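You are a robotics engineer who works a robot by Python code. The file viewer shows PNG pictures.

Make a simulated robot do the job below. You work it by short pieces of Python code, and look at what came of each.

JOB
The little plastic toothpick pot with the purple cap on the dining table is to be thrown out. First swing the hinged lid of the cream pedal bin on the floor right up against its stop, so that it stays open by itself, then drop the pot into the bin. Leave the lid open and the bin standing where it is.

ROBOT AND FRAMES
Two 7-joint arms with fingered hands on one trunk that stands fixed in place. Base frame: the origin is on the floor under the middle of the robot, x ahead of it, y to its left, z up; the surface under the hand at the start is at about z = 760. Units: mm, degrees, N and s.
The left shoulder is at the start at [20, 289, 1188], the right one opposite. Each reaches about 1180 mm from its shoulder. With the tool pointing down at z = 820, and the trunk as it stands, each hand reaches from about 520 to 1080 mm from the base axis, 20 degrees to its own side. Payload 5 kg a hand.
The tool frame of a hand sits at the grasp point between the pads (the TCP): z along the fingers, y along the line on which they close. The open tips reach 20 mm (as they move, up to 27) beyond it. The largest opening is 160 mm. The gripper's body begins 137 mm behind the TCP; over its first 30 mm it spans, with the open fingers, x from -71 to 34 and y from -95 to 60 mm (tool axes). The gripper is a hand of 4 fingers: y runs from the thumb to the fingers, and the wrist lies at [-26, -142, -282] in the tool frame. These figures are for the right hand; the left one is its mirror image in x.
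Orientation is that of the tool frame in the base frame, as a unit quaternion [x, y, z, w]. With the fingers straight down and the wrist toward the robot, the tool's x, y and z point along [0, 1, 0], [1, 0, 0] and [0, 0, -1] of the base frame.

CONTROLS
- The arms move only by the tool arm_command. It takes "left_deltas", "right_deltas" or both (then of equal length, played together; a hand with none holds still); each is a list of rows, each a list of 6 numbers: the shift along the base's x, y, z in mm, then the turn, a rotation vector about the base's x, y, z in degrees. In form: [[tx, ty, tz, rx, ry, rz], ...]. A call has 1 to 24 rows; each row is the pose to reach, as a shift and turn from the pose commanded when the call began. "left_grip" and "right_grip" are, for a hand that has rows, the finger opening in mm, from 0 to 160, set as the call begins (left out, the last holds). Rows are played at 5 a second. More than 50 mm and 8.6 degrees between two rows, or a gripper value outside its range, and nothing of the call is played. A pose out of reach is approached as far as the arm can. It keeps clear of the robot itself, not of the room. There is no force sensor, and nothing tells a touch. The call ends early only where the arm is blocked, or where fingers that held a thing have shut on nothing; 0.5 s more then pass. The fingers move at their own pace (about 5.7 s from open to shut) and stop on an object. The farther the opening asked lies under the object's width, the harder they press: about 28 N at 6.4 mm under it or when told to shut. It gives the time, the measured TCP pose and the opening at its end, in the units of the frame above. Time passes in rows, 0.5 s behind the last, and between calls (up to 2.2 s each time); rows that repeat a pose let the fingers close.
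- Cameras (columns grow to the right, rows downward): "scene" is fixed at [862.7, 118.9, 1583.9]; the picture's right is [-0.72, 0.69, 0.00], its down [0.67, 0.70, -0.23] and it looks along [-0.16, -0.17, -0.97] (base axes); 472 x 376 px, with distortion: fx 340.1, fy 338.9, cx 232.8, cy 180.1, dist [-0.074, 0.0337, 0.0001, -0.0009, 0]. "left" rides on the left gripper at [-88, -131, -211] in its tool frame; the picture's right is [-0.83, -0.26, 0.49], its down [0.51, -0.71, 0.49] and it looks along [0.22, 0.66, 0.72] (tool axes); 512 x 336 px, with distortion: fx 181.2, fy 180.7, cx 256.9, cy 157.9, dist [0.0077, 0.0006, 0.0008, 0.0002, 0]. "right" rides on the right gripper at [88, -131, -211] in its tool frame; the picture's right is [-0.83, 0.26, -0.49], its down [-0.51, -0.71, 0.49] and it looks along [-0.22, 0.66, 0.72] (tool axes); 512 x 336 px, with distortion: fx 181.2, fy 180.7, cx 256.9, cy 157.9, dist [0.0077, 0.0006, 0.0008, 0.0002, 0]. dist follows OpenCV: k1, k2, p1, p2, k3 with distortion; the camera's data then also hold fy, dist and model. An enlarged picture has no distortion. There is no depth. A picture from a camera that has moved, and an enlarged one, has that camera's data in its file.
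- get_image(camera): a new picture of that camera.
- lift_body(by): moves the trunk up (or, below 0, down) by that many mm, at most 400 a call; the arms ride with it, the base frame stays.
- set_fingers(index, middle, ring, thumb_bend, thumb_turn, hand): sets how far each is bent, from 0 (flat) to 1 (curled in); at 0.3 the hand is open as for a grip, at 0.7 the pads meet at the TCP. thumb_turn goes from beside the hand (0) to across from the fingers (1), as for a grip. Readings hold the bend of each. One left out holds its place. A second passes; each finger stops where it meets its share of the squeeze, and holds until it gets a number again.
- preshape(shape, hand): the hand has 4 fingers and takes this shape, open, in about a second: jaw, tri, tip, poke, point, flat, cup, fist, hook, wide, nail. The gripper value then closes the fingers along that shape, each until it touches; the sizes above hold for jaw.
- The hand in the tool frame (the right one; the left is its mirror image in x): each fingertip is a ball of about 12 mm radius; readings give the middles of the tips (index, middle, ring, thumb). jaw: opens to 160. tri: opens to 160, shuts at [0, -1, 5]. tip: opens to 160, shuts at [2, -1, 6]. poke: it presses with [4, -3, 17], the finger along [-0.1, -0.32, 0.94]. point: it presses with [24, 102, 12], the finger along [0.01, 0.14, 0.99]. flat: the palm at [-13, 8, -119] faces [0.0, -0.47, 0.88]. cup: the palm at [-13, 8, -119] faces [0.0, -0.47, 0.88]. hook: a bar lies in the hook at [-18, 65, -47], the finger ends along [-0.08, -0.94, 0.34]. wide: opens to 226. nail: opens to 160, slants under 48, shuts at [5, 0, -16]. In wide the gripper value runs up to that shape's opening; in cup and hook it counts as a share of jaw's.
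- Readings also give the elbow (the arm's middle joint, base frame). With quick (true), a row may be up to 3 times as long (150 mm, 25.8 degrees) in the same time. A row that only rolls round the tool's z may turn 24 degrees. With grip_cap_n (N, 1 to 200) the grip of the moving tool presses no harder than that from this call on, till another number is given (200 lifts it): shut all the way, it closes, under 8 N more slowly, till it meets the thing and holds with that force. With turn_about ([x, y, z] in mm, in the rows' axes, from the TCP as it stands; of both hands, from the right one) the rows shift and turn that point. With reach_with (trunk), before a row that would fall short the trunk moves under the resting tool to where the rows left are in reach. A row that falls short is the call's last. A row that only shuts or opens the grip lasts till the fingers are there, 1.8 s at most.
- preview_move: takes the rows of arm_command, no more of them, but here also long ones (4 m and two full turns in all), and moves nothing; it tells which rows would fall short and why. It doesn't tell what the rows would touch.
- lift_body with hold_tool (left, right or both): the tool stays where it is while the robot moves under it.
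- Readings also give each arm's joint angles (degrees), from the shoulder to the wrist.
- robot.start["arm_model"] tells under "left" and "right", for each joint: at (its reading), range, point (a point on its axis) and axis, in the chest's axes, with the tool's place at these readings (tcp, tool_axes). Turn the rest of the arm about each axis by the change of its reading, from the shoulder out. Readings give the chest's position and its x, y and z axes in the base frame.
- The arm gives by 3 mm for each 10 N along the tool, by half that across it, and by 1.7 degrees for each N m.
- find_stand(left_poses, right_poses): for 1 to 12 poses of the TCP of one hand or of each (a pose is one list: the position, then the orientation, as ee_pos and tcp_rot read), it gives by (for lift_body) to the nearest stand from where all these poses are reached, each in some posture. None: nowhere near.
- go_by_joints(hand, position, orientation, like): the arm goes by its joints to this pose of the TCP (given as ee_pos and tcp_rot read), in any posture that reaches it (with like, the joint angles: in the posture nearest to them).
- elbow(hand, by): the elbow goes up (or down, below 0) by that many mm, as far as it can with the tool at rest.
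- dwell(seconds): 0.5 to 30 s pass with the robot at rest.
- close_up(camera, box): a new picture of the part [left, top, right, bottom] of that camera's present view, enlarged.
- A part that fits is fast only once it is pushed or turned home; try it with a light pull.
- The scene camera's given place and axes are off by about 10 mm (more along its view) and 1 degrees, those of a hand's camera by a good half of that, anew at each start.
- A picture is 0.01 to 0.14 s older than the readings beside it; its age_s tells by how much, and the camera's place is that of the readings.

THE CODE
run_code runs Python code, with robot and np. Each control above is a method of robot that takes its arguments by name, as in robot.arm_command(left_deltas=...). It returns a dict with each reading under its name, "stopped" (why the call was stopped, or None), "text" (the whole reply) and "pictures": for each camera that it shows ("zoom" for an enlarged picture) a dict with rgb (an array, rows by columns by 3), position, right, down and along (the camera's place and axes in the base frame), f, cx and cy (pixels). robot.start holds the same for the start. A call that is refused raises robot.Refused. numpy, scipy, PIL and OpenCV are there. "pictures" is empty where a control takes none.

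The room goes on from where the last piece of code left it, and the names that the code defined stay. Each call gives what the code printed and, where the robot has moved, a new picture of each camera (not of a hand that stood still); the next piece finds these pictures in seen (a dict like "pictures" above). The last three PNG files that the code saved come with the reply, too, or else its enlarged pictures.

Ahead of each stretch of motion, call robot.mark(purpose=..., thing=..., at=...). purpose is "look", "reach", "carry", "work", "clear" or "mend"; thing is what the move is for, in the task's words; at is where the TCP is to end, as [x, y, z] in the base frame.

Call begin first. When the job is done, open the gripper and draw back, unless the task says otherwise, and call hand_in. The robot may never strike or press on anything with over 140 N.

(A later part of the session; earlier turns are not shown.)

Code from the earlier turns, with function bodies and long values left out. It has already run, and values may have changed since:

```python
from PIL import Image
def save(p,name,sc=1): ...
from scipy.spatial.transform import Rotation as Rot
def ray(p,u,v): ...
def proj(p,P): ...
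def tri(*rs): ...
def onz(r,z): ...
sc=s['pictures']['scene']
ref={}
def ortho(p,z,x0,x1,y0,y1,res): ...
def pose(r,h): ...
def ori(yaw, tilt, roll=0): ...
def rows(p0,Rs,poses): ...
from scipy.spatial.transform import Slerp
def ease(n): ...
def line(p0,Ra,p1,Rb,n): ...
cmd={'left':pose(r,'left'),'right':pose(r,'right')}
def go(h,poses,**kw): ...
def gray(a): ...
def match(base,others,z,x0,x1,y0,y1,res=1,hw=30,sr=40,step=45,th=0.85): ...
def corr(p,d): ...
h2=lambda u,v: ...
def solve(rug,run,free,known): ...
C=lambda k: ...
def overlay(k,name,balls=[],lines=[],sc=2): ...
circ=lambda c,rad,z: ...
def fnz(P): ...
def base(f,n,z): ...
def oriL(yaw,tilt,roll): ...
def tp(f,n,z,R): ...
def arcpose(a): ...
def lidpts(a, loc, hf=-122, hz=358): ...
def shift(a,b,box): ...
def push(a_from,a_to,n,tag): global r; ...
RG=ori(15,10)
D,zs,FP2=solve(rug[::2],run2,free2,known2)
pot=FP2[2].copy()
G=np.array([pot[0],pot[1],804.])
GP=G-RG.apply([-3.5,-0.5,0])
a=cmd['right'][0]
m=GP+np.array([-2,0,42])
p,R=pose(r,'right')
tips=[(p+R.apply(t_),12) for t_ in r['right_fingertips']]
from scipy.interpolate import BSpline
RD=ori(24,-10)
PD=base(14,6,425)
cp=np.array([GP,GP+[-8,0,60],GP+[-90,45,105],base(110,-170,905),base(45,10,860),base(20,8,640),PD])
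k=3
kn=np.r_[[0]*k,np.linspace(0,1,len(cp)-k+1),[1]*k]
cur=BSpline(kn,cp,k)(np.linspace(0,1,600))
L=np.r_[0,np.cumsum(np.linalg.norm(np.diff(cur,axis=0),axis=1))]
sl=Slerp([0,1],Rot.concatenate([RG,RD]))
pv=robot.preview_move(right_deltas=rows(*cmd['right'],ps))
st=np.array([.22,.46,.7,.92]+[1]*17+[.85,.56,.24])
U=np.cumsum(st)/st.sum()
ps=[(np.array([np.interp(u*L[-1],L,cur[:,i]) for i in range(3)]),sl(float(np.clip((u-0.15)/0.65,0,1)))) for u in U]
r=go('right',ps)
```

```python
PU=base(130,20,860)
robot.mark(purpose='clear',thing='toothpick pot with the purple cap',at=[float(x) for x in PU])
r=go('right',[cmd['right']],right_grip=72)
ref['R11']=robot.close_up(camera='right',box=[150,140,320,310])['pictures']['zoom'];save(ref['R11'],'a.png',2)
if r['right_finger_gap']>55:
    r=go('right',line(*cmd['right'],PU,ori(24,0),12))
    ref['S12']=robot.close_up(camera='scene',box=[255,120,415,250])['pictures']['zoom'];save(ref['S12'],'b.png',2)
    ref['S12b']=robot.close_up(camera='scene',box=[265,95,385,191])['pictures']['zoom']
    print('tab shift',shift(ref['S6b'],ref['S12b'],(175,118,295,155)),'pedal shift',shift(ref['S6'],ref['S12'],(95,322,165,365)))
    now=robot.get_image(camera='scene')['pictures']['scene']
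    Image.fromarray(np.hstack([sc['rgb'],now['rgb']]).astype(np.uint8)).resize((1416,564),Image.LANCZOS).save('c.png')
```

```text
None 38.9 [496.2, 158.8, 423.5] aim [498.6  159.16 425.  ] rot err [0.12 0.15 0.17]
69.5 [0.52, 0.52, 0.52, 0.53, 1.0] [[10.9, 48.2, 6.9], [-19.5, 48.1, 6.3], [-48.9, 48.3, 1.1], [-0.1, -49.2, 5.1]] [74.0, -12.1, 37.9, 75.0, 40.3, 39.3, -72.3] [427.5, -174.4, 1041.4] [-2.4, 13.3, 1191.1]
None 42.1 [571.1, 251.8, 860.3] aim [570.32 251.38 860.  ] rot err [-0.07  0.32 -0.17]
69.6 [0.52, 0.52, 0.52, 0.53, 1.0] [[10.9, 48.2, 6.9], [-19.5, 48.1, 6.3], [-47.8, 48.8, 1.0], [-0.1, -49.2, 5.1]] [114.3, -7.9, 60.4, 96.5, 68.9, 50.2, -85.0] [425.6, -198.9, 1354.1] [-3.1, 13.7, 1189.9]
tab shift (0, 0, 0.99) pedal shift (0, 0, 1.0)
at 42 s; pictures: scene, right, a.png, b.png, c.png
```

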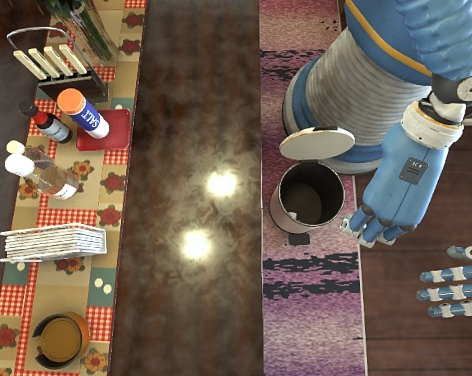

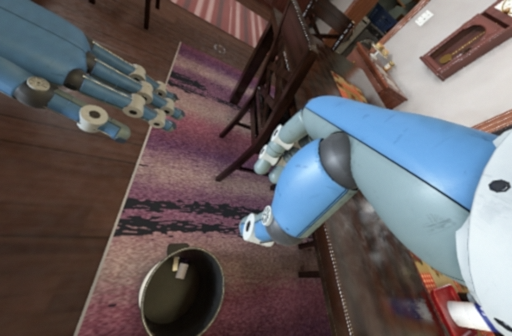

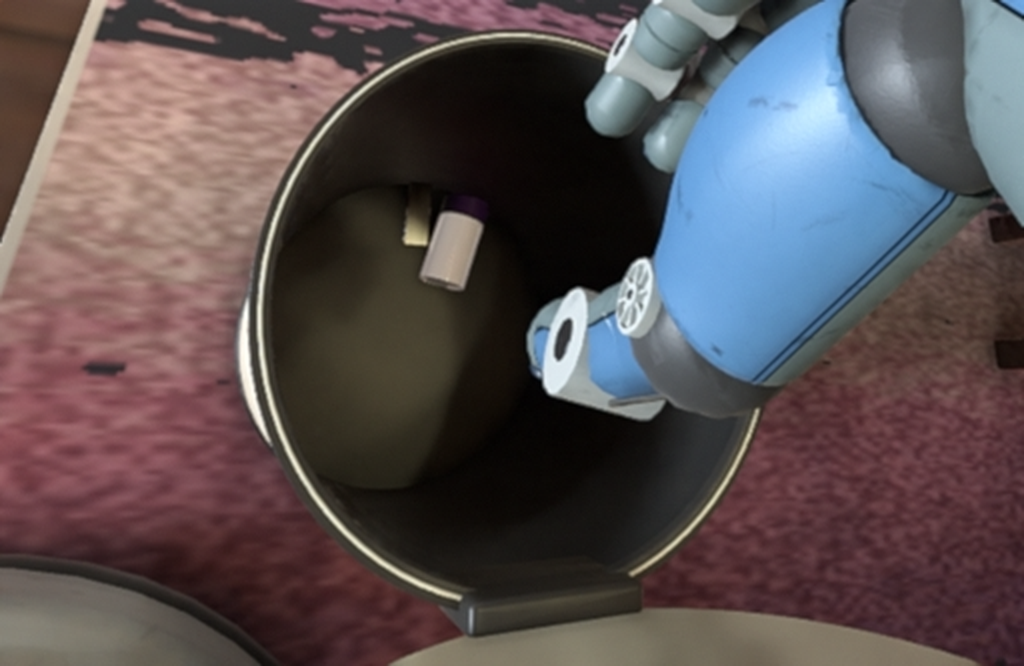

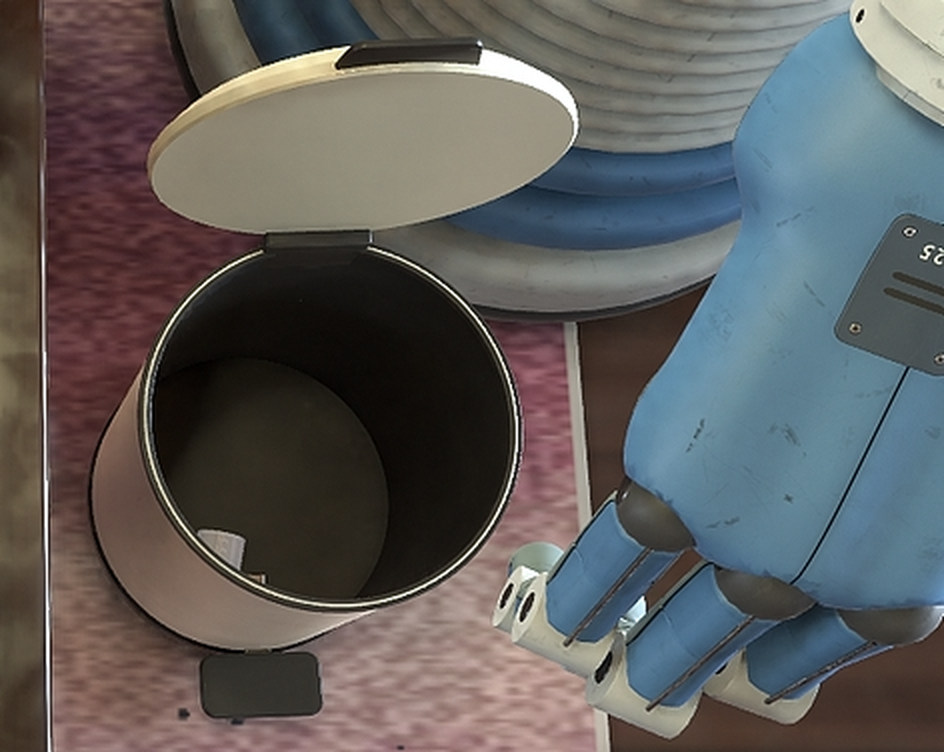

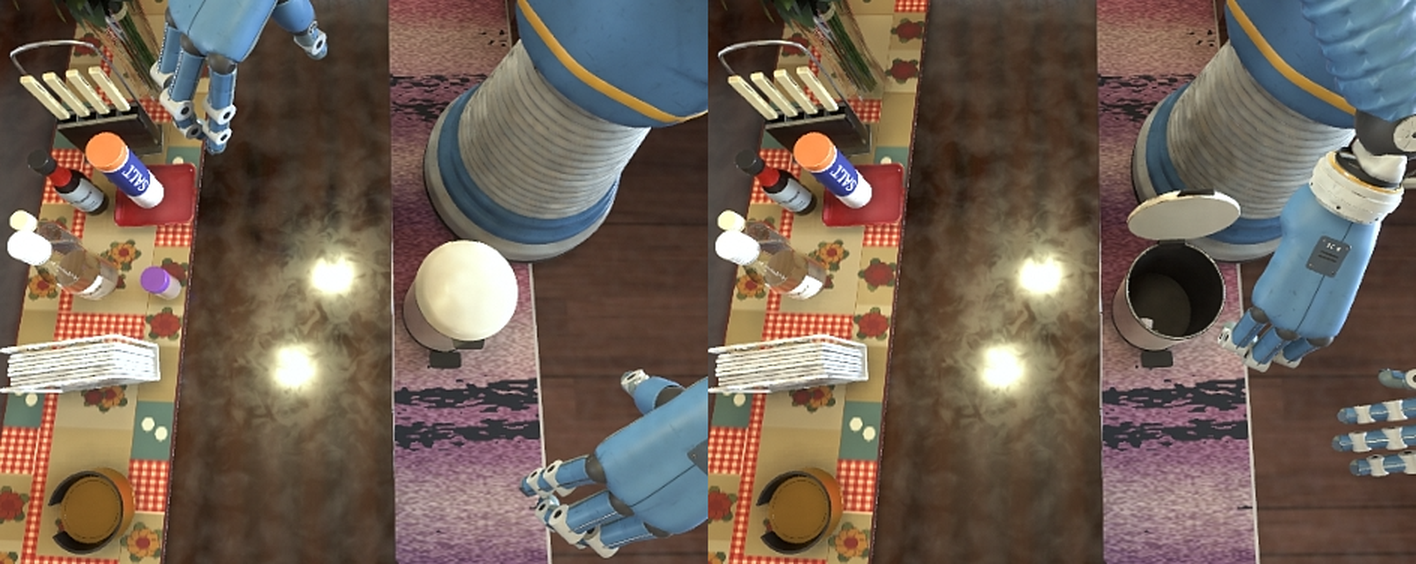

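Request:
hand_in()

```text
Handed in.
```

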